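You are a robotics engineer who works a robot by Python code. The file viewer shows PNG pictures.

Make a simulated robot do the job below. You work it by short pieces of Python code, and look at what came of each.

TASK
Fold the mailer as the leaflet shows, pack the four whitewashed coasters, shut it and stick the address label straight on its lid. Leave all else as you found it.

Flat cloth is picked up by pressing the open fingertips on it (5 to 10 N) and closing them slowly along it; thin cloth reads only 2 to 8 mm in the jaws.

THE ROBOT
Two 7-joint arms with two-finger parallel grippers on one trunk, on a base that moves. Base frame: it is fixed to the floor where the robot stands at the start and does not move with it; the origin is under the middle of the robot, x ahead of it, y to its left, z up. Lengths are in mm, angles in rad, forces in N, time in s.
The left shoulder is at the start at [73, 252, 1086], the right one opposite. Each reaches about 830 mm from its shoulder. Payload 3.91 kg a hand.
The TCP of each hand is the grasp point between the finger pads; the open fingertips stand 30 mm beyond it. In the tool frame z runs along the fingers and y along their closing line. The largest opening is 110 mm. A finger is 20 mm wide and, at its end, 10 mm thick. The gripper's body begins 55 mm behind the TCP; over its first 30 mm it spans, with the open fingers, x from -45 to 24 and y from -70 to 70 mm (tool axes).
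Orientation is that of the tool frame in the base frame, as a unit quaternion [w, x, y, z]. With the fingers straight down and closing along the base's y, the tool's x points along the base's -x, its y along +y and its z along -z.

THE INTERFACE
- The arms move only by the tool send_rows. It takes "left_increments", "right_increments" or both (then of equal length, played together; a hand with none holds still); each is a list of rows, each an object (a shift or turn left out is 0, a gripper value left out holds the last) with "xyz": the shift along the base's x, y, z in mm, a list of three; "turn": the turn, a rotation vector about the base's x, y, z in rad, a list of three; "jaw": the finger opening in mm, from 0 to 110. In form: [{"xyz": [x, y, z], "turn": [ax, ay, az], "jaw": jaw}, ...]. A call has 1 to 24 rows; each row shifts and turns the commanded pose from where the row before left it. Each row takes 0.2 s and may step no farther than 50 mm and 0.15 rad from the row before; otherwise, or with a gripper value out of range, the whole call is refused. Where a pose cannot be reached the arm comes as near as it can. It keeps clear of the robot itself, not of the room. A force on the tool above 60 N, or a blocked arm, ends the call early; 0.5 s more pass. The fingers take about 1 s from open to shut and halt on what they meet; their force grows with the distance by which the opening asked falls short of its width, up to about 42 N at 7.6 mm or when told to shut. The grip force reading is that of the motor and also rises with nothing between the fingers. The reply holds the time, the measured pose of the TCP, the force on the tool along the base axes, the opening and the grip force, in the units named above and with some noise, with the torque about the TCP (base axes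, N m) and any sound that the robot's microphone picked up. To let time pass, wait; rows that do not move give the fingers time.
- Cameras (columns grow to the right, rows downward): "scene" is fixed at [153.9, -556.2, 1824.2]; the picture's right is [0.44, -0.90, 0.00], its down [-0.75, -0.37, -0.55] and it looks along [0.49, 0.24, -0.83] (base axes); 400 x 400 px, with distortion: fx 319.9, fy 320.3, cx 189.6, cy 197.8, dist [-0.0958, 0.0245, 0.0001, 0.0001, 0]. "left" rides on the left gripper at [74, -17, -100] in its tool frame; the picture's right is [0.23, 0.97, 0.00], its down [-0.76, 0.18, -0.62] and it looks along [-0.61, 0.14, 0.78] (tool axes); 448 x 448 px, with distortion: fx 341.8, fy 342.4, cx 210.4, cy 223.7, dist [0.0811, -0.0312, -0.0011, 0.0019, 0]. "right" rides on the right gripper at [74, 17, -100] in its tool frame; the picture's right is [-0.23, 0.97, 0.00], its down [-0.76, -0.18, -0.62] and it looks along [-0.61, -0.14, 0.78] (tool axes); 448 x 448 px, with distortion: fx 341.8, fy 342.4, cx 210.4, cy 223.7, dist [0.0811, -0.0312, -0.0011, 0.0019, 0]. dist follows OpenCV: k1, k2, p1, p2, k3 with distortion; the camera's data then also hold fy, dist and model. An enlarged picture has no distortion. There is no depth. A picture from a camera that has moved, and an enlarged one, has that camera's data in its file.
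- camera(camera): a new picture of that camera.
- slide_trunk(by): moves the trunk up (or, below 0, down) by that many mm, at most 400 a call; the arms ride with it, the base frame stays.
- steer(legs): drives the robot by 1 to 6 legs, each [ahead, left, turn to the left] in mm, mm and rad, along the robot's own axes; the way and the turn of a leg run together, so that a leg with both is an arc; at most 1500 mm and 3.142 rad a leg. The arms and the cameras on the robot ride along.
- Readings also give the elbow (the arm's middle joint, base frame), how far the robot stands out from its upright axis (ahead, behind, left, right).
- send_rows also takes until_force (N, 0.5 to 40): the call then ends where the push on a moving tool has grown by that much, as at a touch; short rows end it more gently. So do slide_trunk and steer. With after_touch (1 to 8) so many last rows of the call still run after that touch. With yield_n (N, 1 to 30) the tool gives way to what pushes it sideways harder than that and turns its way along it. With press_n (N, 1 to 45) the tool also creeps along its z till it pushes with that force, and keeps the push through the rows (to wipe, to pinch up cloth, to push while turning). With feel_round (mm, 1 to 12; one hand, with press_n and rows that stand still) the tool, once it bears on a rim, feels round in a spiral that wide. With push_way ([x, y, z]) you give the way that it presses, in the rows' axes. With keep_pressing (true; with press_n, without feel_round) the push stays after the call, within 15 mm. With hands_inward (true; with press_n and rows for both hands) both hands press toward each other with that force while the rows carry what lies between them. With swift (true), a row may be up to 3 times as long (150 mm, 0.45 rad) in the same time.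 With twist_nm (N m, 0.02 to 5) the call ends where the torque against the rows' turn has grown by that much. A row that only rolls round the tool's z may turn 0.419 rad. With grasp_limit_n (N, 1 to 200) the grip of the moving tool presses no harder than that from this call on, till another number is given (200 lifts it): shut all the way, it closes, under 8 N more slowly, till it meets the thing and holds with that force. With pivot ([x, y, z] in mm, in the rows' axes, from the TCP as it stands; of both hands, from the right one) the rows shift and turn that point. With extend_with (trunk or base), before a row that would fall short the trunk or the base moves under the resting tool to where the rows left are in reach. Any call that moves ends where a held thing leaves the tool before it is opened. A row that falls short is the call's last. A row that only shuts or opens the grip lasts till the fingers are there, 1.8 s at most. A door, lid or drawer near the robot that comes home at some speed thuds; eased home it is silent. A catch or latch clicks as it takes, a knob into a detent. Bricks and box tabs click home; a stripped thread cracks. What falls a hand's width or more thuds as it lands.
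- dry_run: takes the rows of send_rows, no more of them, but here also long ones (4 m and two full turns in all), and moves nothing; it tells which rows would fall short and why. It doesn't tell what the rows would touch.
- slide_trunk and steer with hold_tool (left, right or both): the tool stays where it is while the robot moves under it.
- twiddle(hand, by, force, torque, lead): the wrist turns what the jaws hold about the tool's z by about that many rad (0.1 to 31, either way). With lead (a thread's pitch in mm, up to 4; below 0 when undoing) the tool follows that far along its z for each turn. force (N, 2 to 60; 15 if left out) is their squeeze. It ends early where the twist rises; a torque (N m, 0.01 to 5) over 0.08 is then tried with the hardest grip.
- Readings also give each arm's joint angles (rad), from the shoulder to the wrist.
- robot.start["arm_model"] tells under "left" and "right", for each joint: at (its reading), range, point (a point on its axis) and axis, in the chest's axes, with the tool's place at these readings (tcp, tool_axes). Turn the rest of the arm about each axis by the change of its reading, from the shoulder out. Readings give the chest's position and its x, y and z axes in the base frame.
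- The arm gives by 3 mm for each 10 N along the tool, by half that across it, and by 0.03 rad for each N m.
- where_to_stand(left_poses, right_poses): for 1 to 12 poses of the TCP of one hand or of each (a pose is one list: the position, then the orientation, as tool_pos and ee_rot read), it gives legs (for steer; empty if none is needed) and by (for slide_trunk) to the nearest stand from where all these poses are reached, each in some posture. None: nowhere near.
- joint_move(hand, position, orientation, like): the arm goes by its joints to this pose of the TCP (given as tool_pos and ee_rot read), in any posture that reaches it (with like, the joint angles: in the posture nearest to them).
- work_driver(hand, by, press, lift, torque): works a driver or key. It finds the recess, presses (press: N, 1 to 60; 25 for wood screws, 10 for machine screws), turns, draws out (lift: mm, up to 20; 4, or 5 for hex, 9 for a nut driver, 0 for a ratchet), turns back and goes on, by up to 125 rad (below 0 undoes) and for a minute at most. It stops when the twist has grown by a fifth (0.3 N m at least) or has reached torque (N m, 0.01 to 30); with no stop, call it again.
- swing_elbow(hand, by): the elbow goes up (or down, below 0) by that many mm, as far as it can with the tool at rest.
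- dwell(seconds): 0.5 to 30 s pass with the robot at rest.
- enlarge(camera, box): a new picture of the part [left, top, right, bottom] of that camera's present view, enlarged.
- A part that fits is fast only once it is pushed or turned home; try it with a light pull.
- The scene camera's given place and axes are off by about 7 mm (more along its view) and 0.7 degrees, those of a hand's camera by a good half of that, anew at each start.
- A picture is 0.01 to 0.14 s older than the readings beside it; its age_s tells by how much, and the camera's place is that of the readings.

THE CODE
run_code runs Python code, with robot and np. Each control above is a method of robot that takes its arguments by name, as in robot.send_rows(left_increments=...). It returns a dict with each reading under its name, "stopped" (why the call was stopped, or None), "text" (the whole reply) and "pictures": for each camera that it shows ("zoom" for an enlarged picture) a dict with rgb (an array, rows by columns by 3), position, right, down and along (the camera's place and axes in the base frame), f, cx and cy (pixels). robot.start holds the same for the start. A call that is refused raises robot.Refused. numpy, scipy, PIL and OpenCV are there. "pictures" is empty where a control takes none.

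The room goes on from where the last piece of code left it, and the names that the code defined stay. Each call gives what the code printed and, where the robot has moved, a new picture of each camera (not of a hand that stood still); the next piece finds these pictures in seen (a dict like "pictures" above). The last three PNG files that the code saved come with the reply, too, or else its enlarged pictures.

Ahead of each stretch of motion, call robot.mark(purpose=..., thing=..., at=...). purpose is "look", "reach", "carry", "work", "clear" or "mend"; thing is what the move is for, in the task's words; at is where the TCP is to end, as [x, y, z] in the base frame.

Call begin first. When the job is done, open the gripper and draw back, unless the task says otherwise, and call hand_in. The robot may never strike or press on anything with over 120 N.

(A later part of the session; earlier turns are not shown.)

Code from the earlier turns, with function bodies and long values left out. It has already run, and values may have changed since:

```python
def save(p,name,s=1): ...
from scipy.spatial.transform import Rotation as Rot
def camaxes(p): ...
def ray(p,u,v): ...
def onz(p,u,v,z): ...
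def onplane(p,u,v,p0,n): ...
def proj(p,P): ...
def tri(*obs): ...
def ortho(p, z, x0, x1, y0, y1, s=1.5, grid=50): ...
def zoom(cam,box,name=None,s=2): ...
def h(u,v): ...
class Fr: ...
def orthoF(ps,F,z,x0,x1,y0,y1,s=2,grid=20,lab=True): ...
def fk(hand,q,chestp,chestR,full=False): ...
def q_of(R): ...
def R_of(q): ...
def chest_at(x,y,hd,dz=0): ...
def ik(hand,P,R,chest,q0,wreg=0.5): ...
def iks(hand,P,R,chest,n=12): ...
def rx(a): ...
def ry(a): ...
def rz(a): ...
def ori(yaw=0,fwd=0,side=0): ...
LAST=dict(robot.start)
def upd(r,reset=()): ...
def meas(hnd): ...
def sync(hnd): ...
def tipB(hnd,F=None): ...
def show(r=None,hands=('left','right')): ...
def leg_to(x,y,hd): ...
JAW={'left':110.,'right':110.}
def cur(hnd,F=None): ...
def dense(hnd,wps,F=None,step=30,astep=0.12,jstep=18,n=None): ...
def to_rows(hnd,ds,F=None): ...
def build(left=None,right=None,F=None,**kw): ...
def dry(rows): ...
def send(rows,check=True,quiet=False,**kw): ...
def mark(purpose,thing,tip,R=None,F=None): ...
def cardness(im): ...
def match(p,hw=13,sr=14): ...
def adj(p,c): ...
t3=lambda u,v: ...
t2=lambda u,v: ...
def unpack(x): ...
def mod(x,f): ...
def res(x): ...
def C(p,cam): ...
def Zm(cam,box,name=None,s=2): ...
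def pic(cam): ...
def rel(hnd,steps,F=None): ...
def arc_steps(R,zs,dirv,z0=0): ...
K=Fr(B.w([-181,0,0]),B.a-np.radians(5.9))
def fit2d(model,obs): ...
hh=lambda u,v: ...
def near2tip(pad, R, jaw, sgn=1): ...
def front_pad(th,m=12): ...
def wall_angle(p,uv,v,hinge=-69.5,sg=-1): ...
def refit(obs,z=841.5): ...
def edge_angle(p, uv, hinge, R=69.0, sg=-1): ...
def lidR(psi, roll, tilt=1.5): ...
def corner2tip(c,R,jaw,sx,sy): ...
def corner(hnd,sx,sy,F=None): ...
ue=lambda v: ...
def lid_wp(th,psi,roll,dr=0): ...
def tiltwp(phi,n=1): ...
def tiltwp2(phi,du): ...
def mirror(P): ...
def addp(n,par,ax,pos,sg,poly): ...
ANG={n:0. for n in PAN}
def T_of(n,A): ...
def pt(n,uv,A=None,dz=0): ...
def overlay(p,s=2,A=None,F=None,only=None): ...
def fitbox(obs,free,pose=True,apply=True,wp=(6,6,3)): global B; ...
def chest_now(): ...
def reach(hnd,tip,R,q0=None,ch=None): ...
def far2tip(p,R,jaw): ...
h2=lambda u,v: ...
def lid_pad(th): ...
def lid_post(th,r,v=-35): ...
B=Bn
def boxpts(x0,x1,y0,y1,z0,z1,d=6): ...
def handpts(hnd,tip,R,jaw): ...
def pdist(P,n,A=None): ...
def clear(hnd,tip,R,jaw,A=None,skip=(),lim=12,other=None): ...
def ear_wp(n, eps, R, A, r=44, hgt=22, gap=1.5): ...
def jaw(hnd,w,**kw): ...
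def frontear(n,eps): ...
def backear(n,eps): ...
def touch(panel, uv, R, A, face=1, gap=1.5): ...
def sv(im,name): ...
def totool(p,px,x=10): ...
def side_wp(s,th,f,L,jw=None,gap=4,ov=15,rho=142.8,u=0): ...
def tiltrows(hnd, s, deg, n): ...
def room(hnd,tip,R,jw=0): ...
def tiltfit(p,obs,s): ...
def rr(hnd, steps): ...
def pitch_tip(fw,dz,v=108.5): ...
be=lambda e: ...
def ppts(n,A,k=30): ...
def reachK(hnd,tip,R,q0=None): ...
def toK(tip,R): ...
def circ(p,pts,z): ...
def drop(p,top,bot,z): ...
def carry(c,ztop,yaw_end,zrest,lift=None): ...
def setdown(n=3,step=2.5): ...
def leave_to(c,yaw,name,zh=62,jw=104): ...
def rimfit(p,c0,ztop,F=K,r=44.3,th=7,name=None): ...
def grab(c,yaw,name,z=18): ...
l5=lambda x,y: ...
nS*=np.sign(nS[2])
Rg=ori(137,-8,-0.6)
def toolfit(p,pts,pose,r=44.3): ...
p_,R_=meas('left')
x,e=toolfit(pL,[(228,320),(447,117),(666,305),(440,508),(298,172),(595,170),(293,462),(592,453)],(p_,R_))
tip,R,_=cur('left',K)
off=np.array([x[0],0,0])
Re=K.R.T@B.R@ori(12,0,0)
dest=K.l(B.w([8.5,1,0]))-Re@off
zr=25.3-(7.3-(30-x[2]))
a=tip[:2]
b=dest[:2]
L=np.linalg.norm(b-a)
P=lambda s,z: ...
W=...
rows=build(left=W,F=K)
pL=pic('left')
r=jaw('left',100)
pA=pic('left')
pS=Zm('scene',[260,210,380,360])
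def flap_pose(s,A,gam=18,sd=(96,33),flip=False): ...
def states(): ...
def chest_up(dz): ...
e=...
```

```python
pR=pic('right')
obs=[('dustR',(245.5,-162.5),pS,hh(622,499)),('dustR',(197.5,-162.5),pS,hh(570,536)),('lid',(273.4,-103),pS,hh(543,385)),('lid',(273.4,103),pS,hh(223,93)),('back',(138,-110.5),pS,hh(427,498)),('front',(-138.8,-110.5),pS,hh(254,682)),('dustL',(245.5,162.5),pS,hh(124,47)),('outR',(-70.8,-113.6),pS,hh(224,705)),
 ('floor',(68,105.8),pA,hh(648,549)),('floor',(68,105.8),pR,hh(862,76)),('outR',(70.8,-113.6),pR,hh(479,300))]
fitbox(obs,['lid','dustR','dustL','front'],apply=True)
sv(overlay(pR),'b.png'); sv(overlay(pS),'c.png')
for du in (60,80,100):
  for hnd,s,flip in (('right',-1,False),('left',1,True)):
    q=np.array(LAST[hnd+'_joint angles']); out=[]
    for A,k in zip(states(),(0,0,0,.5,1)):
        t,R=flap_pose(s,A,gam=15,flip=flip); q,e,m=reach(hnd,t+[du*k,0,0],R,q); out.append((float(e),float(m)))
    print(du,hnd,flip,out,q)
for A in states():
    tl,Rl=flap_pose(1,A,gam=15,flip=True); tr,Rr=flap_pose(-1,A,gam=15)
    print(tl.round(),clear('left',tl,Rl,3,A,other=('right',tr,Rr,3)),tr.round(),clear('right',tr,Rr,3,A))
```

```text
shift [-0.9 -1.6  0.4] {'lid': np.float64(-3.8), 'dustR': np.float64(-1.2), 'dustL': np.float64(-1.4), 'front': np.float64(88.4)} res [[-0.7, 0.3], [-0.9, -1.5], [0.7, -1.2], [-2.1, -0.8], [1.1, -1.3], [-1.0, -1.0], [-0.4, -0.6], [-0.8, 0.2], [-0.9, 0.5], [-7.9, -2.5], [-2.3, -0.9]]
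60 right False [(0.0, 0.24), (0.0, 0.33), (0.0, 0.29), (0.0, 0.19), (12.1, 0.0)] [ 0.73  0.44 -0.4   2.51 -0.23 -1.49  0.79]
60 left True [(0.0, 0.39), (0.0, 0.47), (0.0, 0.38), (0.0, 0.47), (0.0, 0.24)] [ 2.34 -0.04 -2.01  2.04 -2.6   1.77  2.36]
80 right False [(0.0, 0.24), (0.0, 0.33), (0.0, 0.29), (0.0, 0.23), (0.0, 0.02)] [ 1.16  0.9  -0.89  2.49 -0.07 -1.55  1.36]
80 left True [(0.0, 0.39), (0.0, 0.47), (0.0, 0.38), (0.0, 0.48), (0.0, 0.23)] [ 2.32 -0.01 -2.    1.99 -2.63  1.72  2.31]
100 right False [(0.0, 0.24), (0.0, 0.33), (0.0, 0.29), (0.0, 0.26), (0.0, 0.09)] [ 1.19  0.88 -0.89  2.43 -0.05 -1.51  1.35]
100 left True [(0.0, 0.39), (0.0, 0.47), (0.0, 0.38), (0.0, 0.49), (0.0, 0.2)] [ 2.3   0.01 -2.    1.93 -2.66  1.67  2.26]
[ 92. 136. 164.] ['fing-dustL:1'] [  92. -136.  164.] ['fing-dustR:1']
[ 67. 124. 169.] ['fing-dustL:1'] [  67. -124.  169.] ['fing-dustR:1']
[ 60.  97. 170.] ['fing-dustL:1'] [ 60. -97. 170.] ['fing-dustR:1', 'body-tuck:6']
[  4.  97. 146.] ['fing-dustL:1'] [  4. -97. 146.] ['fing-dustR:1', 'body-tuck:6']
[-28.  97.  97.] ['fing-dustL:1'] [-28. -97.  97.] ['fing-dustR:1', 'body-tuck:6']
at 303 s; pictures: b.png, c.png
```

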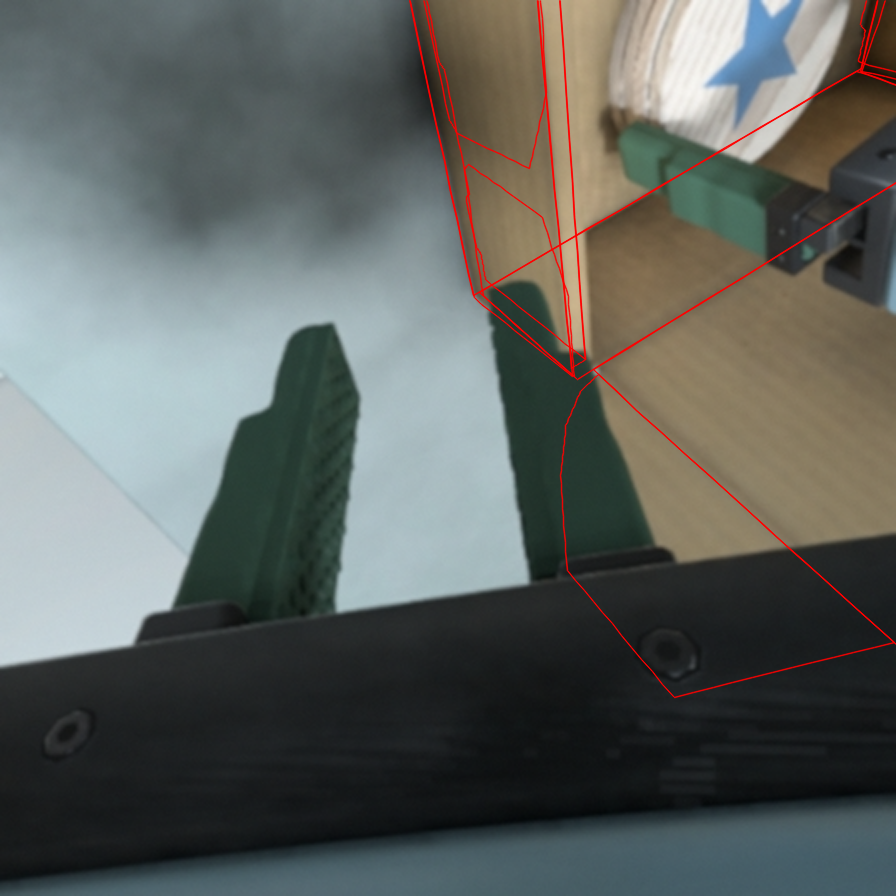

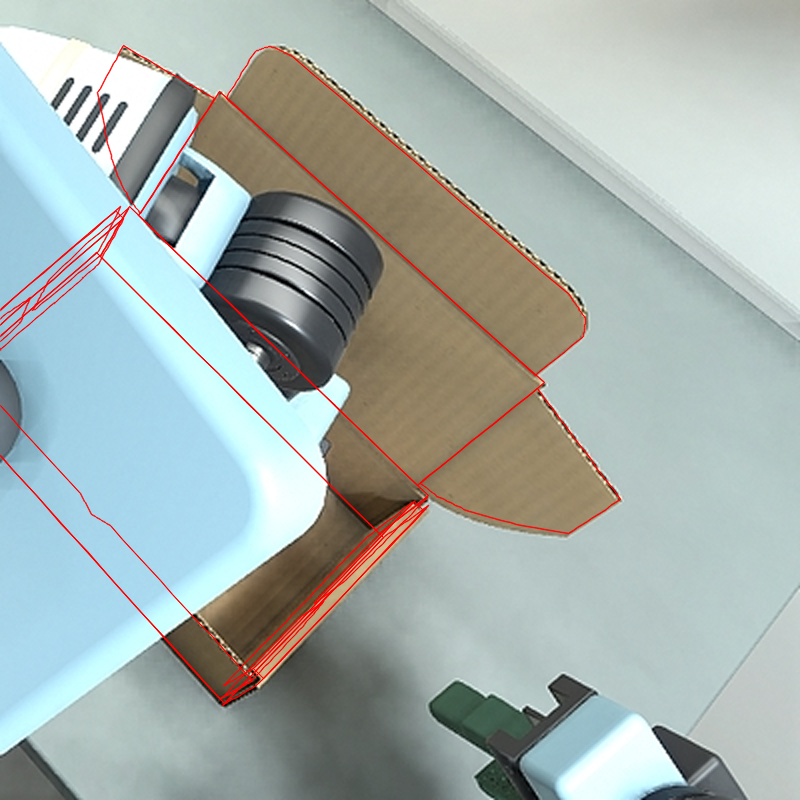

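```python
GAM=17
for dz,du in ((110,60),(130,50),(130,70),(145,50)):
  for hnd,s,flip in (('right',-1,False),('left',1,True)):
    q=np.array(LAST[hnd+'_joint angles']); out=[]
    for A,k,bk in zip([states()[0]]+states()+[states()[-1]],(0,0,0,0,.5,1,1),(45,0,0,0,0,0,40)):
        t,R=flap_pose(s,A,gam=GAM,flip=flip); q,e,m=reach(hnd,t+[du*k,0,0]-R[:,2]*bk,R,q,chest_up(dz)); out.append((float(e),float(m)))
    print(dz,du,hnd,out,q)
p,Rc=chest_now(); print('chest',B.l(p).round(),'shoulders',[B.l(p+Rc@np.array([20,s*252,0])).round() for s in(1,-1)])
```

```text
110 60 right [(0.0, 0.34), (0.0, 0.42), (0.0, 0.52), (0.0, 0.44), (0.0, 0.16), (0.0, 0.16), (0.0, 0.04)] [ 0.4   0.6  -0.53  2.47 -0.56 -1.19  1.12]
110 60 left [(0.0, 0.49), (0.0, 0.55), (0.0, 0.63), (0.0, 0.43), (0.0, 0.48), (0.0, 0.02), (0.0, 0.08)] [ 2.11 -0.16 -2.19  1.98 -2.78  1.9   2.5 ]
130 50 right [(0.0, 0.37), (0.0, 0.44), (0.0, 0.55), (0.0, 0.47), (0.0, 0.15), (0.0, 0.18), (0.0, 0.07)] [ 0.35  0.62 -0.56  2.45 -0.63 -1.14  1.19]
130 50 left [(0.0, 0.52), (0.0, 0.57), (0.0, 0.63), (0.0, 0.43), (0.0, 0.47), (0.0, 0.0), (0.0, 0.05)] [ 2.05 -0.17 -2.23  1.96 -2.82  1.93  2.52]
130 70 right [(0.0, 0.37), (0.0, 0.44), (0.0, 0.55), (0.0, 0.47), (0.0, 0.19), (0.0, 0.23), (0.0, 0.11)] [ 0.45  0.67 -0.61  2.4  -0.59 -1.18  1.24]
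130 70 left [(0.0, 0.52), (0.0, 0.57), (0.0, 0.63), (0.0, 0.43), (0.0, 0.48), (0.0, 0.0), (0.0, 0.03)] [ 2.06 -0.15 -2.22  1.92 -2.84  1.87  2.49]
145 50 right [(0.0, 0.39), (0.0, 0.46), (0.0, 0.58), (0.0, 0.48), (0.0, 0.17), (0.0, 0.22), (0.0, 0.11)] [ 0.29  0.57 -0.52  2.41 -0.66 -1.07  1.18]
145 50 left [(0.0, 0.53), (0.0, 0.57), (0.0, 0.63), (0.0, 0.43), (0.0, 0.47), (0.0, 0.0), (0.0, 0.01)] [ 2.01 -0.17 -2.25  1.93 -2.85  1.92  2.52]
chest [-430.  117.  261.] shoulders [array([-426.,  370.,  251.]), array([-400., -133.,  251.])]
at 303 s; pictures: none, as the robot has not moved
```

```python
Aend=dict(ANG,dustL=100,dustR=100,lid=55,back=90)
q0={'right':np.array([0.6,0.6,-0.6,2.4,-0.5,-1.2,1.1]),'left':np.array([2.3,0,-2,2,-2.6,1.7,2.3])}
for dz in (0,50,100):
  for du,dv in ((70,40),(70,80),(100,40),(100,80),(130,40)):
    out=[]
    for hnd,s,flip in (('right',-1,False),('left',1,True)):
        for bk in (0,35):
            t,R=flap_pose(s,Aend,gam=GAM,flip=flip); q,e,m=reach(hnd,t+[du,dv,0]-R[:,2]*bk,R,q0[hnd],chest_up(dz)); out.append(float(m) if e<1 else -float(e))
    print(dz,du,dv,out)
```

```text
0 70 40 [0.03, -22.4, 0.19, 0.17]
0 70 80 [0.08, -5.6, 0.11, 0.17]
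0 100 40 [0.12, 0.01, 0.15, 0.21]
0 100 80 [0.17, 0.06, 0.08, 0.14]
0 130 40 [0.22, 0.1, 0.12, 0.17]
50 70 40 [0.09, -3.9, 0.09, 0.16]
50 70 80 [0.15, 0.04, 0.01, 0.09]
50 100 40 [0.18, 0.07, 0.06, 0.12]
50 100 80 [0.23, 0.12, 0.0, 0.04]
50 130 40 [0.28, 0.16, 0.03, 0.08]
100 70 40 [0.19, 0.08, 0.0, 0.05]
100 70 80 [0.24, 0.13, 0.0, 0.0]
100 100 40 [0.27, 0.16, 0.0, 0.02]
100 100 80 [0.32, 0.21, 0.0, 0.0]
100 130 40 [0.36, 0.24, 0.0, 0.0]
at 303 s; pictures: none, as the robot has not moved
```

```python
from scipy.spatial.transform import Slerp
def rmix(Ra,Rb,t): return Rot.from_rotvec(Rot.from_matrix(Rb@Ra.T).as_rotvec()*t).as_matrix()@Ra
tl,Rl=flap_pose(1,ANG,gam=GAM,flip=True); tr,Rr=flap_pose(-1,ANG,gam=GAM)
pl=tl-Rl[:,2]*33; pr=tr-Rr[:,2]*33
t0l,R0l,_=cur('left'); t0r,R0r,_=cur('right')
WL=[([11,4,62],R0l,100,1),([8,10,98],rmix(R0l,Rl,.03),85,1),([10,70,160],rmix(R0l,Rl,.4),40,4),([50,135,212],rmix(R0l,Rl,.85),28,5),(pl+[-6,3,10],Rl,28,2),(pl,Rl,28,1)]
WR=[([-10,-190,160],rmix(R0r,Rr,.3),None,4),([50,-172,212],rmix(R0r,Rr,.85),None,7),(pr+[-6,-3,10],Rr,None,2),(pr,Rr,None,1)]
DL=dense('left',WL); DR=dense('right',WR)
for a,b in zip(DL,DR): print(a[0].round(),clear('left',*a,other=('right',*b)),b[0].round(),clear('right',*b))
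rows=build(left=WL,right=WR); print(dry(rows),[ (round(max(np.linalg.norm(x_['xyz']) for x_ in v)),round(max(np.linalg.norm(x_['turn']) for x_ in v),3)) for v in rows.values()])
```

```text
[11.  4. 62.] [] [ -24. -189.  133.] []
[ 8. 10. 98.] [] [ -20. -189.  142.] []
[  8.  25. 114.] [] [ -15. -190.  151.] []
[  9.  40. 129.] [] [ -10. -190.  160.] []
[ 10.  55. 144.] [] [  -1. -187.  167.] []
[ 10.  70. 160.] [] [   7. -185.  175.] []
[ 18.  83. 170.] ['body-tuck:9'] [  16. -182.  182.] []
[ 26.  96. 181.] ['body-tuck:1'] [  24. -180.  190.] []
[ 34. 109. 191.] ['body-tuck:9'] [  33. -177.  197.] []
[ 42. 122. 202.] [] [  41. -175.  205.] []
[ 50. 135. 212.] [] [  50. -172.  212.] []
[ 70. 142. 209.] [] [  70. -160.  209.] []
[ 91. 149. 206.] [] [  91. -149.  206.] []
[ 97. 146. 196.] [] [  97. -146.  196.] []
(14, 'every row is in reach') [(37, np.float64(0.129)), (24, np.float64(0.125))]
at 303 s; pictures: scene
```

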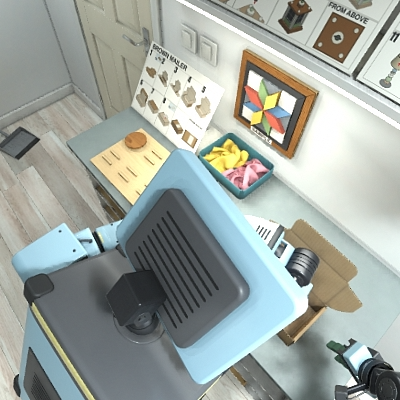

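```python
WL=[([11,4,62],R0l,100,1),([6,10,98],rmix(R0l,Rl,.03),85,1),([-8,95,155],rmix(R0l,Rl,.4),40,4),([38,158,210],rmix(R0l,Rl,.85),28,5),(pl+[-6,5,11],Rl,28,2),(pl,Rl,28,1)]
DL=dense('left',WL); print([clear('left',*a,lim=15) for a in DL])
rows=build(left=WL,right=WR)
mark('reach','mailer dust flaps',pl,Rl)
r=send(rows)
pL=pic('left'); pR=pic('right'); sv(overlay(pL),'a.png'); sv(overlay(pR),'b.png')
```

```text
[[], [], [], [], [], [], [], [], [], [], [], [], [], []]
stopped: None ["left joints allow a turn about the tool's z of: [2.269, -3.84]", "right joints allow a turn about the tool's z of: [4.014, -2.094]"]
  left tip [ 99.6 148.4 195.4] z [-0.16 -0.29 -0.94] y [-0.99  0.02  0.16] F [-0.7  0.3 -0.2] jaw 30.1 g 0.1 q [ 2.28  0.12 -1.35  0.92 -1.24  1.76 -0.72]
  right tip [ 100.2 -144.9  194.6] z [-0.16  0.29 -0.95] y [-0.99 -0.02  0.16] F [0.1 0.3 0.3] jaw 30.3 g 0.1 q [ 2.26  0.75 -1.35  1.22  1.92 -1.89 -0.93]
at 306 s; pictures: scene, right, left, a.png, b.png
```

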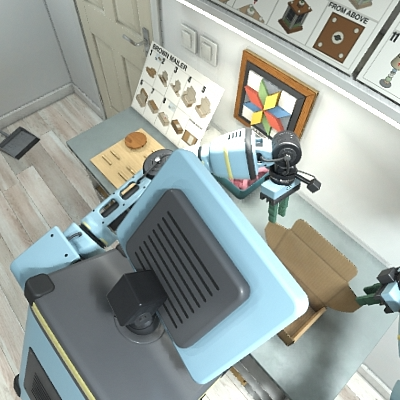

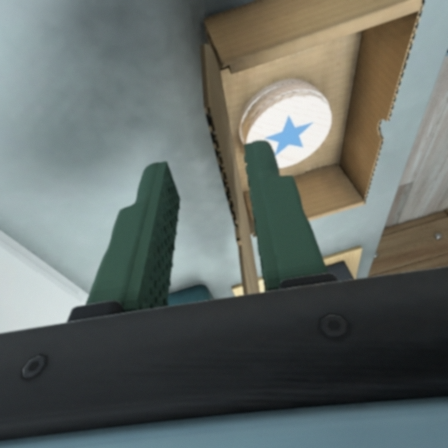

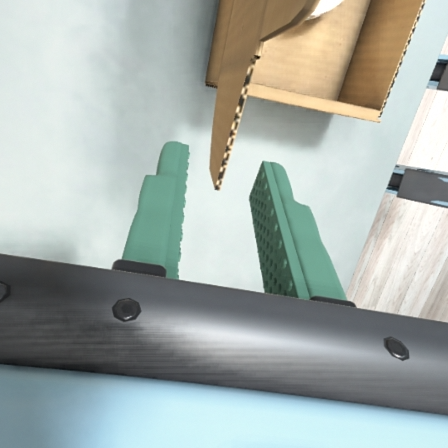

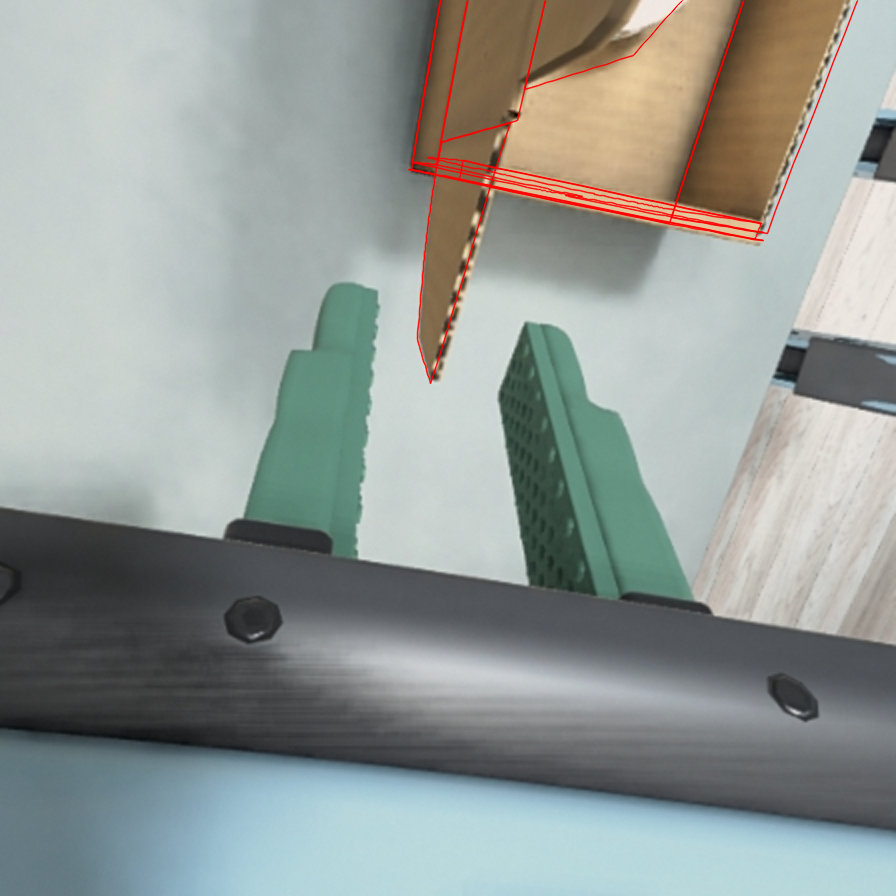

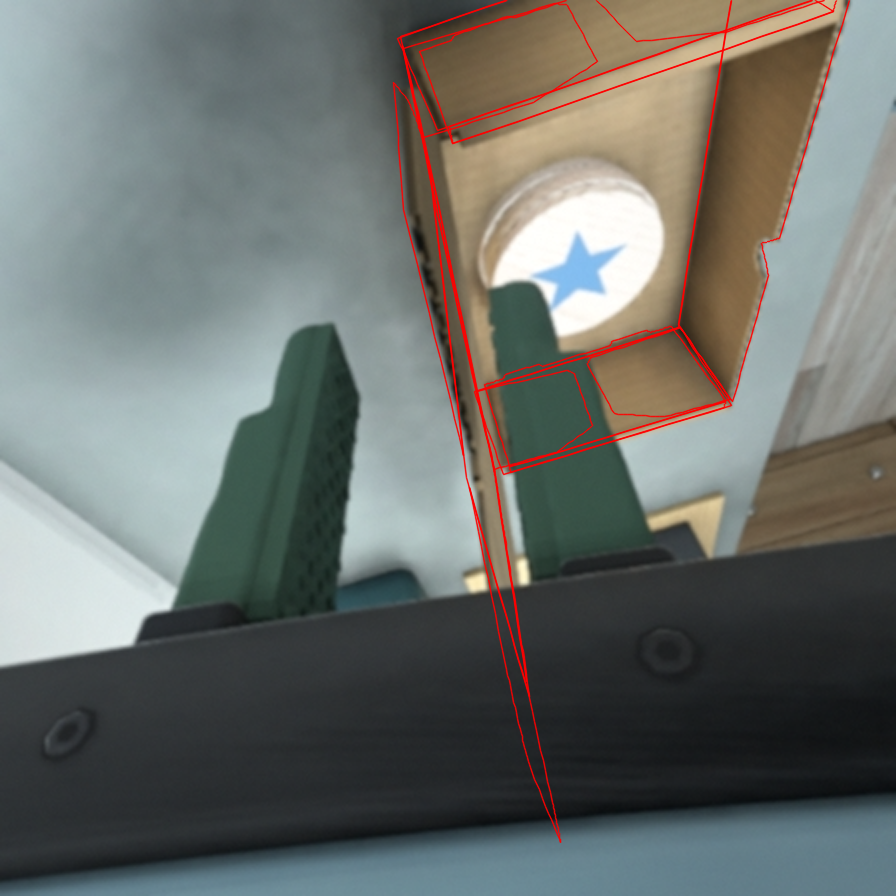

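```python
ANG['dustR']=1.0
tl,Rl=flap_pose(1,ANG,gam=GAM,sd=(95,33),flip=True); tr,Rr=flap_pose(-1,ANG,gam=GAM,sd=(95,33))
mark('reach','mailer dust flaps',tl,Rl)
r=send(build(left=[(tl-Rl[:,2]*12,Rl,22,1),(tl,Rl,14,1)],right=[(tr-Rr[:,2]*12,Rr,22,1),(tr,Rr,14,1)]))
r=upd(robot.send_rows(left_increments=[{'jaw':0}],right_increments=[{'jaw':0}],grasp_limit_n=25)); JAW.update(left=0,right=0); show(r)
print(tl.round(1),tr.round(1))
pL=pic('left'); pR=pic('right'); sv(overlay(pL),'a.png'); sv(overlay(pR),'b.png')
```

```text
stopped: None ["left joints allow a turn about the tool's z of: [2.269, -4.014]", "right joints allow a turn about the tool's z of: [4.014, -2.094]"]
  left tip [ 88.1 133.7 164. ] z [-0.15 -0.29 -0.94] y [-0.99  0.03  0.15] F [-0.   0.1  0.4] jaw 15.2 g 0.0 q [ 2.22  0.13 -1.37  1.03 -1.27  1.69 -0.67]
  right tip [  87.4 -132.8  164.6] z [-0.14  0.29 -0.95] y [-0.99  0.02  0.16] F [-0.5 -0.3 -0.1] jaw 14.4 g 0.1 q [ 2.2   0.81 -1.35  1.36  1.91 -1.81 -0.83]
stopped: None ["left joints allow a turn about the tool's z of: [2.269, -4.014]", "right joints allow a turn about the tool's z of: [4.014, -2.094]"]
  left tip [ 88.  133.6 164.3] z [-0.15 -0.29 -0.94] y [-0.99  0.03  0.15] F [0.1 0.2 0.2] jaw 1.6 g 37.7 q [ 2.22  0.13 -1.37  1.02 -1.27  1.69 -0.67]
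  right tip [  87.4 -133.   164.8] z [-0.14  0.29 -0.95] y [-0.99  0.02  0.16] F [ 0.2 -0.1 -0.3] jaw 1.8 g 39.6 q [ 2.2   0.81 -1.35  1.36  1.91 -1.81 -0.83]
[ 91.5 136.  163.4] [  90.1 -136.   163.6]
at 308 s; pictures: scene, right, left, a.png, b.png
```

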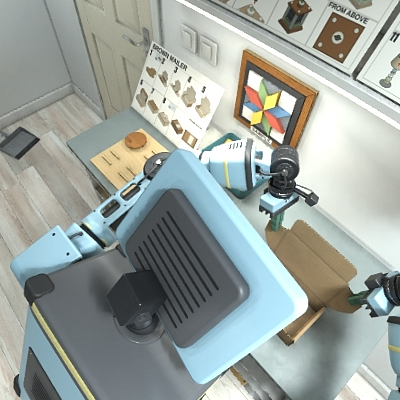

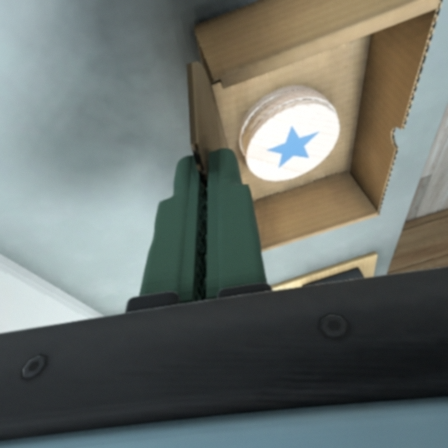

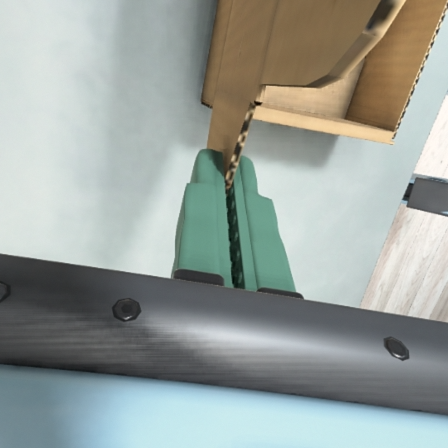

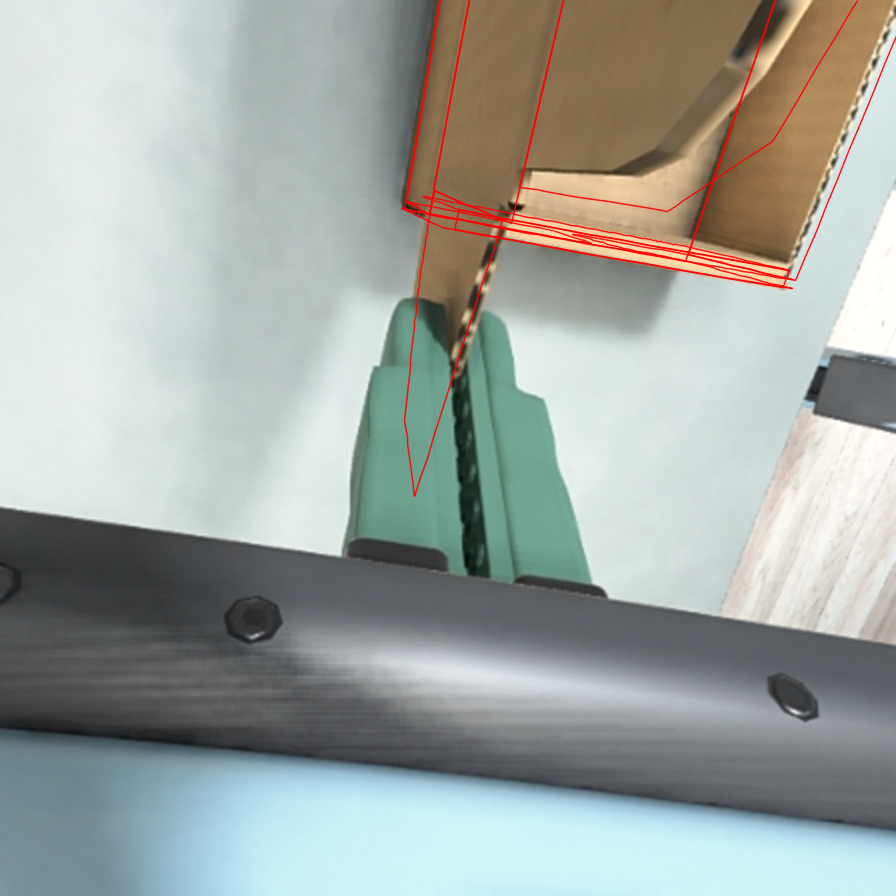

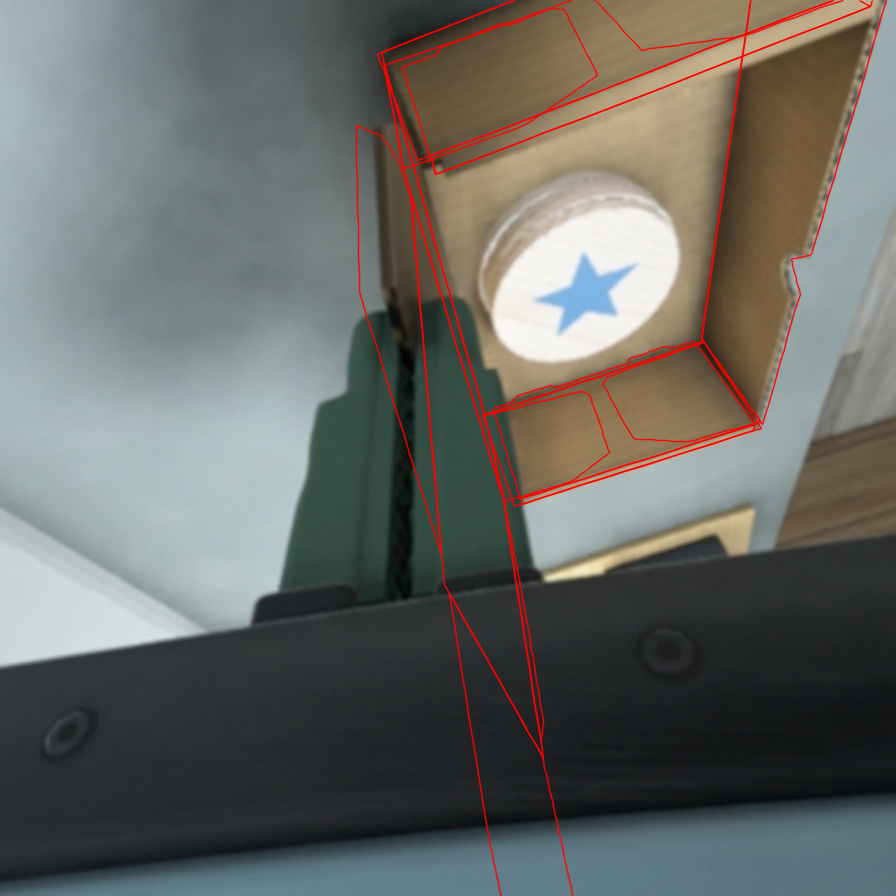

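```python
ANG.update(lid=-2.3,dustL=-0.5,dustR=0.5)
HF={}
for hnd,S in (('left','dustL'),('right','dustR')):
    t,R,_=cur(hnd); Rp,tp=T_of(S,ANG); HF[hnd]=(S,Rp.T@(t-tp),Rp.T@R); print(HF[hnd][1].round(1),HF[hnd][2].round(2).tolist())
def follow(hnd,A,sh=(0,0,0)):
    S,t,R=HF[hnd]; Rp,tp=T_of(S,A); return Rp@t+tp+sh,Rp@R
ds=[4,11,19,27,35,43,51,59,67,75,83,90,96,100]
WL=[(*follow('left',dict(ANG,dustL=d)),None,1) for d in ds]; WR=[(*follow('right',dict(ANG,dustR=d)),None,1) for d in ds]
A=dict(ANG,dustL=100,dustR=100); print(clear('left',*WL[-1][:2],3,A,other=('right',*WR[-1][:2],3)),clear('right',*WR[-1][:2],3,A))
rows=build(left=WL,right=WR)
mark('work','mailer dust flaps',WL[-1][0],WL[-1][1])
r=send(rows); print(LAST['left_moment'],LAST['right_moment'],WL[-1][0].round(1),WR[-1][0].round(1))
pL=pic('left'); pR=pic('right'); sv(overlay(pL,A=A),'a.png'); sv(overlay(pR,A=A),'b.png')
```

```text
[233.3 133.5   2. ] [[0.29, 0.02, -0.96], [-0.96, 0.02, -0.29], [0.01, 1.0, 0.03]]
[ 233.8 -133.     2.2] [[-0.29, 0.03, -0.96], [-0.96, 0.01, 0.29], [0.02, 1.0, 0.02]]
['fing-dustL:1'] ['fing-dustR:1', 'body-tuck:7']
stopped: None ["left joints allow a turn about the tool's z of: [4.363, -1.571]", "right joints allow a turn about the tool's z of: [1.745, -4.189]"]
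  left tip [ 58.7  95.7 168.6] z [ 0.17  0.03 -0.99] y [ 0.15 -0.99 -0.  ] F [ 0.5 -7.3  1.8] jaw 1.8 g 26.5 q [ 2.42  0.04 -1.6   1.31 -1.43  1.61  1.37]
  right tip [ 57.9 -99.1 169.6] z [ 0.17 -0.04 -0.98] y [ 0.18  0.98 -0.01] F [0.1 6.8 0.8] jaw 2.3 g 26.6 q [ 2.38  0.81 -1.52  1.8   1.65 -1.71  1.23]
[0.23, -0.1, -0.37] [-0.26, 0.11, 0.36] [ 58.5  97.2 168.2] [ 59.1 -97.1 168.6]
at 311 s; pictures: scene, right, left, a.png, b.png
```

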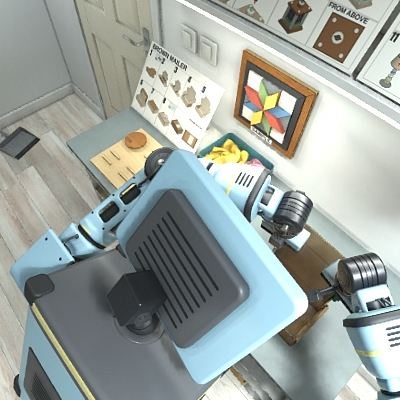

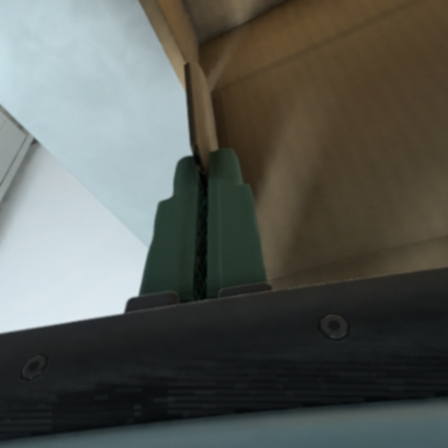

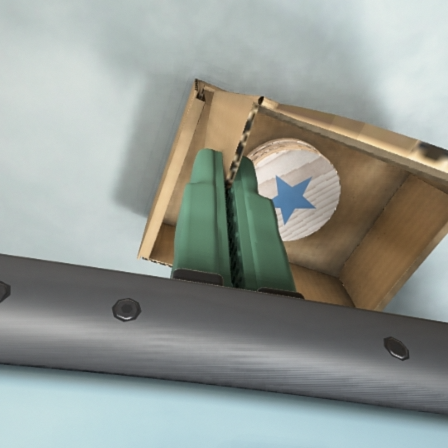

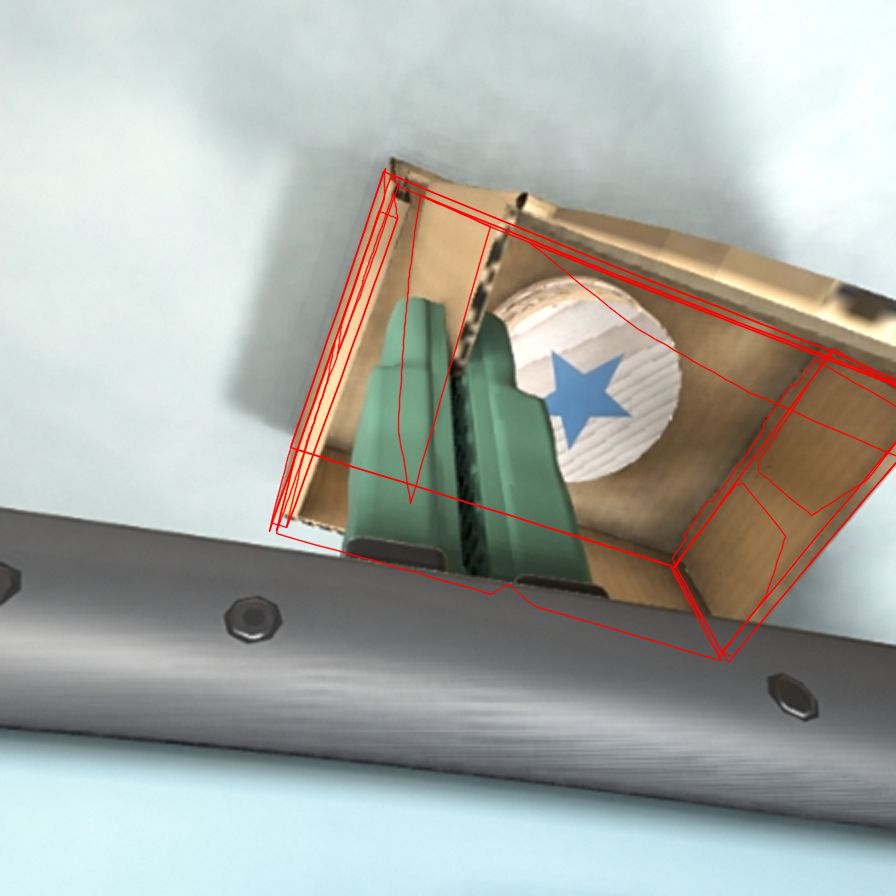

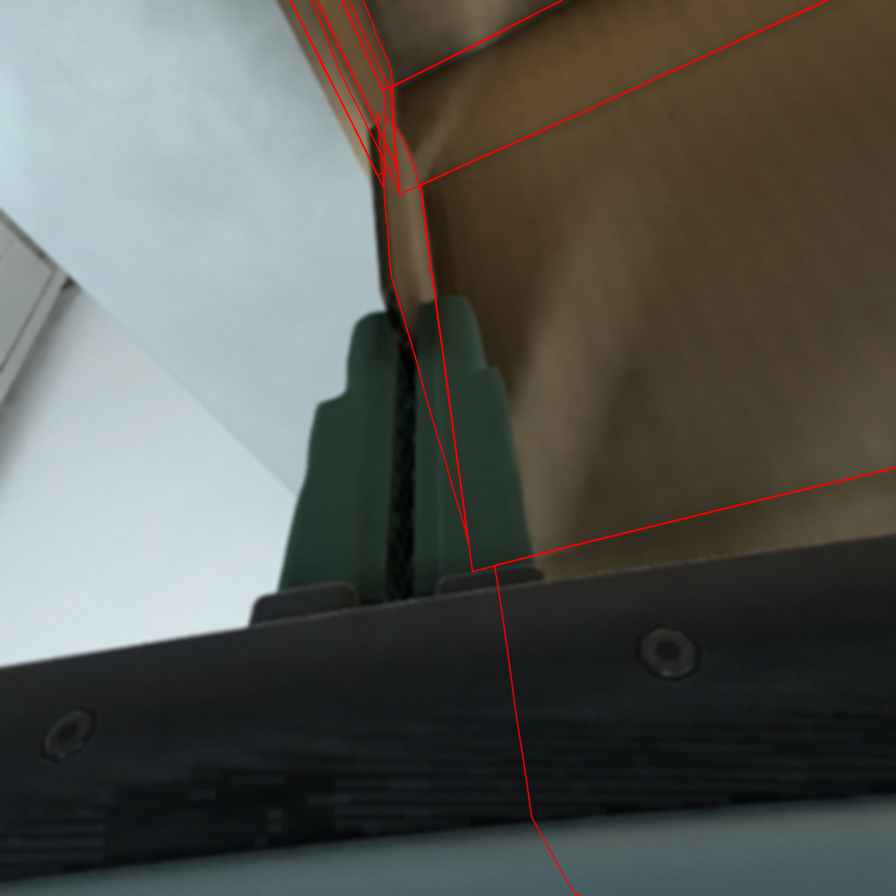

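```python
ANG.update(dustL=99,dustR=99)
obs=[('back',(138,110.5),pL,hh(397,161)),('front',(-138.8,110.5),pL,hh(290,517)),('floor',(-68,-105.8),pL,hh(676,562)),('floor',(68,-105.8),pR,hh(396,92)),('dustL',(266.5,103),pL,hh(519,203))]
fitbox(obs,['lid','back','front'],apply=False)
fitbox(obs,['lid'],apply=True)
for hnd,S in (('left','dustL'),('right','dustR')):
    t,R,_=cur(hnd); Rp,tp=T_of(S,ANG); HF[hnd]=(S,Rp.T@(t-tp),Rp.T@R); print(HF[hnd][1].round(1),HF[hnd][2].round(2).tolist())
SH=np.array([120,40,0.]); n=13
def lowerA(k): return dict(ANG,lid=ANG['lid']+(55-ANG['lid'])*k,back=ANG['back']+(89.5-ANG['back'])*k)
ks=np.array([.03,.1,.19,.28,.37,.46,.55,.64,.73,.82,.9,.96,1])
WL=[(*follow('left',lowerA(k),SH*k),None,1) for k in ks]; WR=[(*follow('right',lowerA(k),SH*k),None,1) for k in ks]
A=lowerA(1); a=follow('left',A); b=follow('right',A); print(a[0].round(1),b[0].round(1),clear('left',*a,3,A,other=('right',*b,3)),clear('right',*b,3,A))
rows=build(left=WL,right=WR); print(dry(rows))
```

```text
shift [ 0.9 -3.   1.3] {'lid': np.float64(6.1), 'back': np.float64(77.5), 'front': np.float64(97.7)} res [[4.3, 1.4], [1.3, 0.4], [-0.9, -1.8], [1.8, -1.6], [-2.1, -0.8]]
shift [ 5.8 -2.  -0.3] {'lid': np.float64(-1.6)} res [[5.5, 2.8], [-2.5, 2.5], [-2.6, -4.1], [1.7, 1.0], [-0.0, -0.0]]
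[233.4 138.3   0.9] [[0.28, 0.01, -0.96], [-0.96, 0.0, -0.28], [-0.0, 1.0, 0.01]]
[ 234.4 -138.2    2.2] [[-0.29, 0.01, -0.96], [-0.96, 0.02, 0.29], [0.02, 1.0, 0.01]]
[-27.9  98.1  97. ] [-28.5 -96.8  97.8] ['fing-dustL:1'] ['fing-dustR:1', 'body-tuck:11']
(13, 'every row is in reach')
at 311 s; pictures: scene
```

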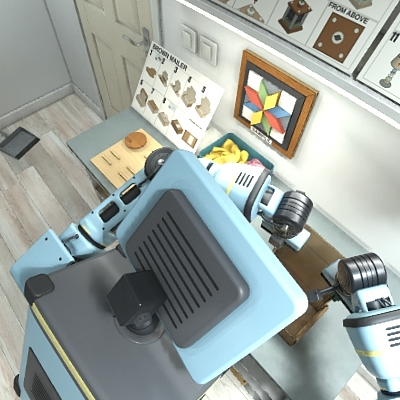

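```python
mark('work','mailer lid',WL[-1][0],WL[-1][1])
r=send(rows); print(LAST['left_moment'],LAST['right_moment'])
ANG.update(lowerA(1)); B=Fr(B.w(SH),B.a)
pL=pic('left'); pR=pic('right'); sv(overlay(pL),'a.png'); sv(overlay(pR),'b.png'); pS=Zm('scene',[240,200,380,340]); sv(overlay(pS),'c.png'); show(None)
```

```text
stopped: None ["left joints allow a turn about the tool's z of: [1.571, -0.873]", "right joints allow a turn about the tool's z of: [2.793, -5.585]"]
  left tip [ 92.5 137.6  97.9] z [ 0.95  0.04 -0.31] y [ 0.08 -0.99  0.14] F [ 0.2 -3.7  6.5] jaw 1.8 g 26.9 q [ 2.37  0.1  -2.09  1.96 -2.7   1.55  2.29]
  right tip [ 93.9 -56.1  98.7] z [ 0.95 -0.04 -0.31] y [0.09 0.98 0.16] F [-0.5  2.5  2.1] jaw 1.7 g 26.3 q [ 2.04  0.84 -1.82  2.31  0.09 -1.53  1.92]
[0.23, -0.47, 0.16] [-0.39, -0.32, -0.08]
  left tip [-27.5  97.6  97.9] z [ 0.95  0.04 -0.31] y [ 0.08 -0.99  0.14] F [ 0.2 -3.7  6.5] jaw 1.8 g 26.9 q [ 2.37  0.1  -2.09  1.96 -2.7   1.55  2.29]
  right tip [-26.1 -96.1  98.7] z [ 0.95 -0.04 -0.31] y [0.09 0.98 0.16] F [-0.5  2.5  2.1] jaw 1.7 g 26.3 q [ 2.04  0.84 -1.82  2.31  0.09 -1.53  1.92]
at 314 s; pictures: scene, right, left, a.png, b.png, c.png
```

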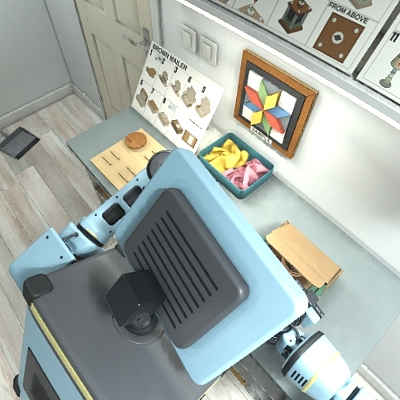

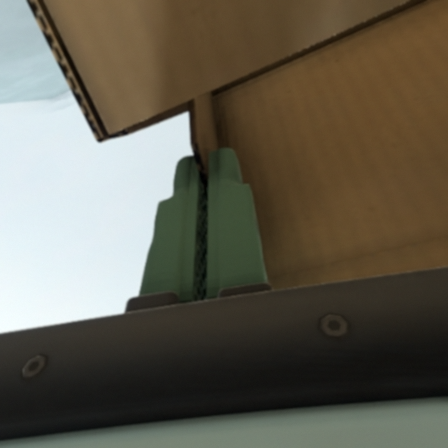

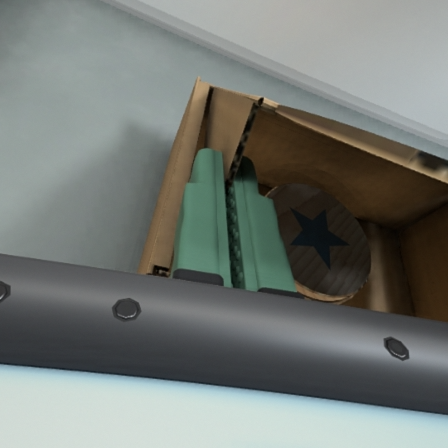

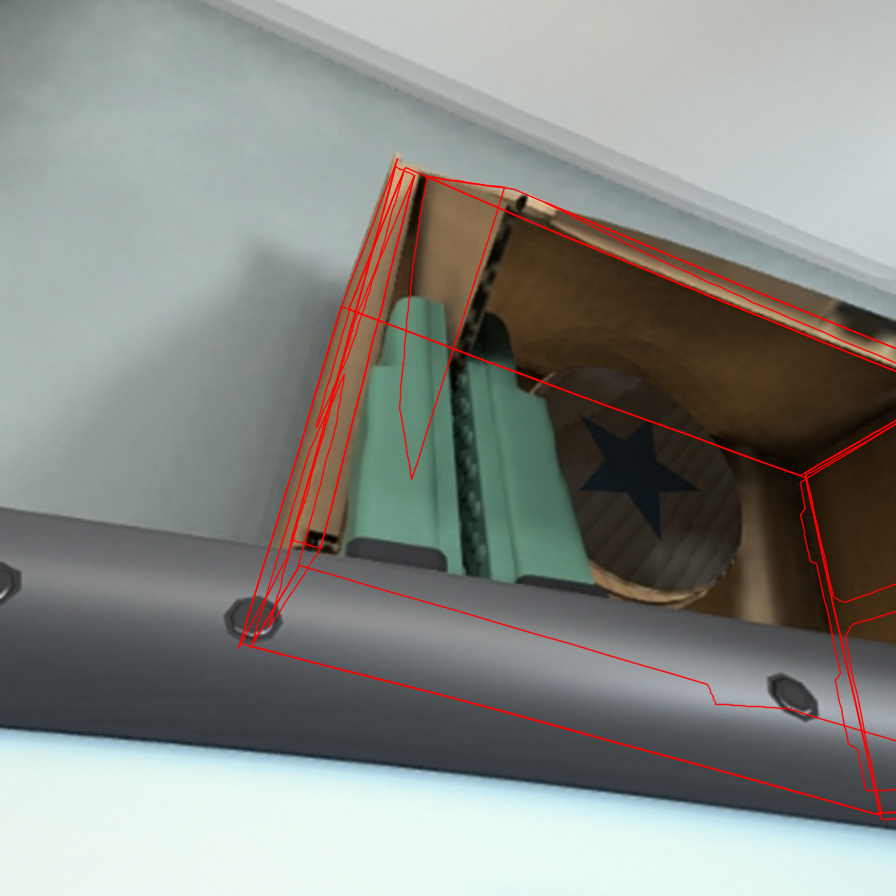

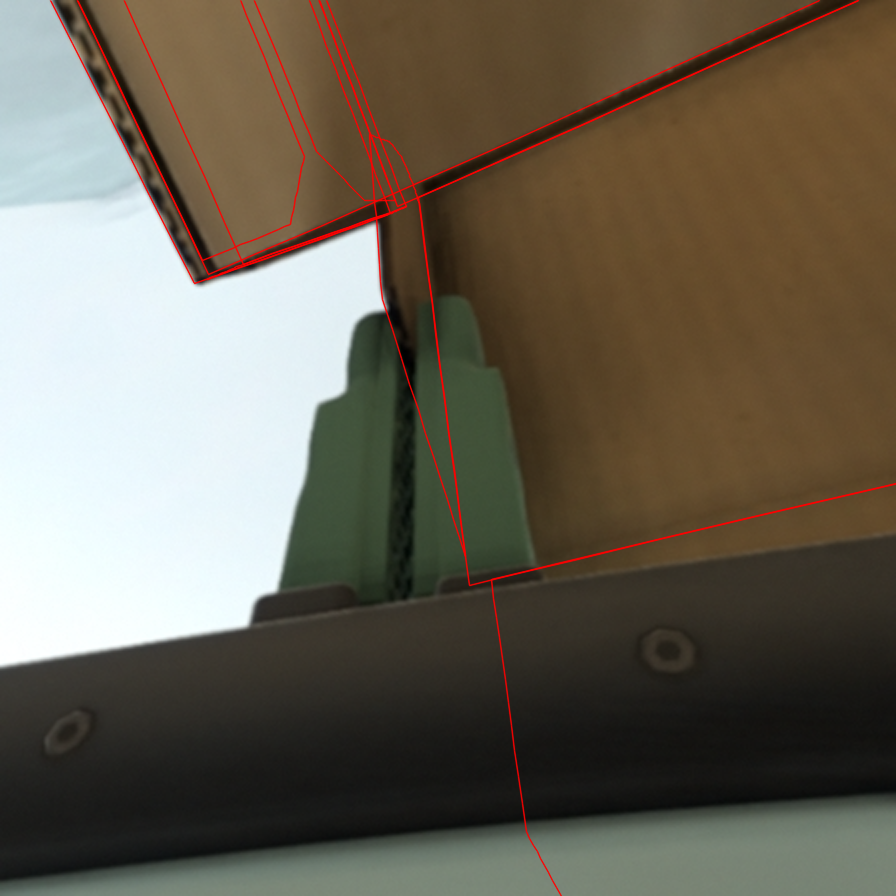

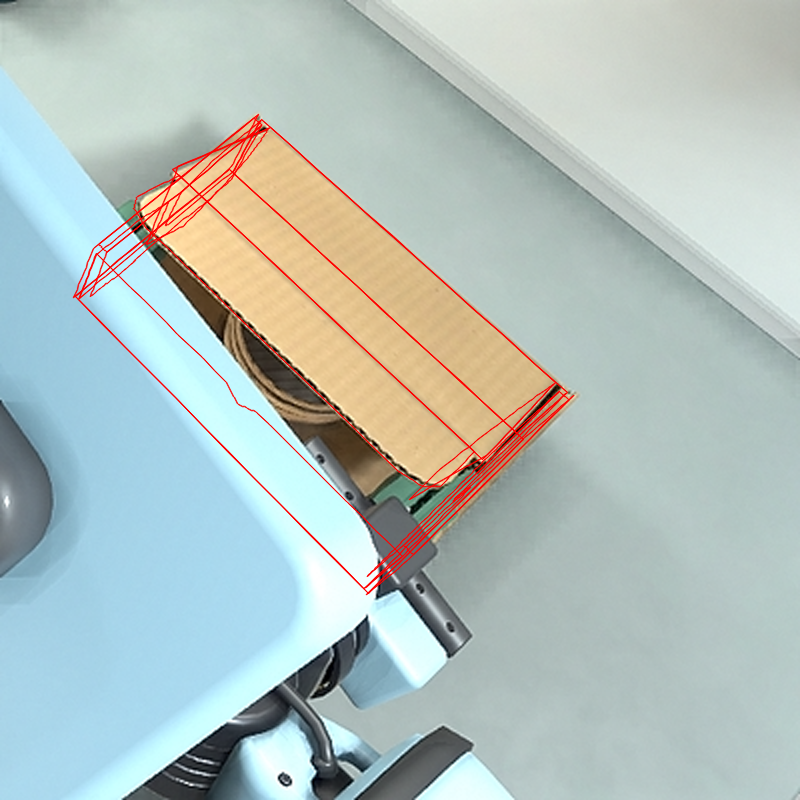

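```python
def tuck_pose(A,opt,r=40,v=76,gam=0):
    Rp,_=T_of('tuck',A); et=Rp[:,0]; g=np.radians(gam)
    z=np.array([0,-1.,0])*np.cos(g)-et*np.sin(g); x=et*np.cos(g)-np.array([0,1.,0])*np.sin(g)
    if opt==2: x=-x
    return pt('tuck',(273.4+r,v),A),np.c_[x,np.cross(z,x),z]
for opt in (1,2):
    q=np.array(LAST['left_joint angles']); 
    for l,tk in ((50,4),(50,45),(50,85)):
        A=dict(ANG,lid=l,tuck=tk,dustL=89,dustR=89); t,R=tuck_pose(A,opt); q,e,m=reach('left',t,R,q); print(opt,tk,t.round(),q,e,m,clear('left',t,R,3,A),room('left',t,R,3))
for R,t in ((ori(90,0,35),[82,30,58]),(ori(60,0,40),[82,30,58]),(ori(0,0,45),[82,30,58]),(ori(90,0,45),[82,20,58]),(ori(90,8,45),[82,0,58])):
    print(reach('right',t,R,[2,1,-1.5,1,1.9,-1.3,0]),clear('right',t,R,0,dict(ANG,lid=50,tuck=50,dustL=89,dustR=89)))
```

```text
1 4 [-65.  76. 182.] [ 2.32  0.54 -2.11  1.57 -2.48 -0.8   0.03] 0.0 0.38 ['fing-tuck:1'] {'printer': np.float64(72.0), 'board': np.float64(100.0)}
1 45 [-73.  76. 155.] [ 2.27  0.54 -2.12  1.58 -2.47 -0.79 -0.75] 0.0 0.39 ['fing-tuck:1'] {'printer': np.float64(48.0), 'board': np.float64(72.0)}
1 85 [-61.  76. 130.] [ 2.21  0.51 -2.13  1.5  -2.48 -0.83 -1.47] 0.0 0.38 ['fing-tuck:1', 'fing-dustL:4'] {'printer': np.float64(38.0), 'board': np.float64(49.0)}
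2 4 [-65.  76. 182.] [ 2.47  0.43 -2.37  1.57 -2.2  -0.93  3.  ] 0.0 0.0 ['fing-tuck:1'] {'printer': np.float64(72.0), 'board': np.float64(100.0)}
2 45 [-73.  76. 155.] [ 2.31  0.52 -2.19  1.58 -2.39 -0.82  2.34] 0.0 0.37 ['fing-tuck:1'] {'printer': np.float64(48.0), 'board': np.float64(73.0)}
2 85 [-61.  76. 130.] [ 2.22  0.5  -2.15  1.5  -2.46 -0.84  1.66] 0.0 0.4 ['fing-tuck:1', 'fing-dustL:4'] {'printer': np.float64(38.0), 'board': np.float64(49.0)}
(array([ 1.92,  0.28, -1.15,  0.79,  1.72, -1.41, -1.07]), np.float64(0.0), np.float64(0.6)) ['fing-back:2', 'fing-lid:0', 'body-lid:1', 'cam-lid:6', 'cam-dustR:6']
(array([ 1.88,  0.3 , -1.08,  0.81,  1.74, -1.39, -0.58]), np.float64(0.0), np.float64(0.62)) ['fing-back:0', 'fing-lid:1', 'body-lid:10', 'cam-lid:0', 'cam-dustR:0']
(array([ 1.83,  0.31, -1.01,  0.81,  1.76, -1.37,  0.43]), np.float64(0.0), np.float64(0.63)) ['fing-back:2', 'fing-lid:2', 'body-back:4', 'body-lid:1', 'cam-lid:0', 'cam-tuck:3']
(array([ 1.83,  0.33, -1.01,  0.82,  1.77, -1.38, -1.15]), np.float64(0.0), np.float64(0.62)) ['fing-back:2', 'fing-lid:0', 'body-lid:1', 'cam-outR:11', 'cam-ridR:11']
(array([ 1.75,  0.46, -0.98,  1.08,  1.68, -1.25, -1.02]), np.float64(0.0), np.float64(0.76)) ['fing-back:0', 'fing-lid:0', 'body-lid:0', 'body-dustR:2']
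at 314 s; pictures: none, as the robot has not moved
```

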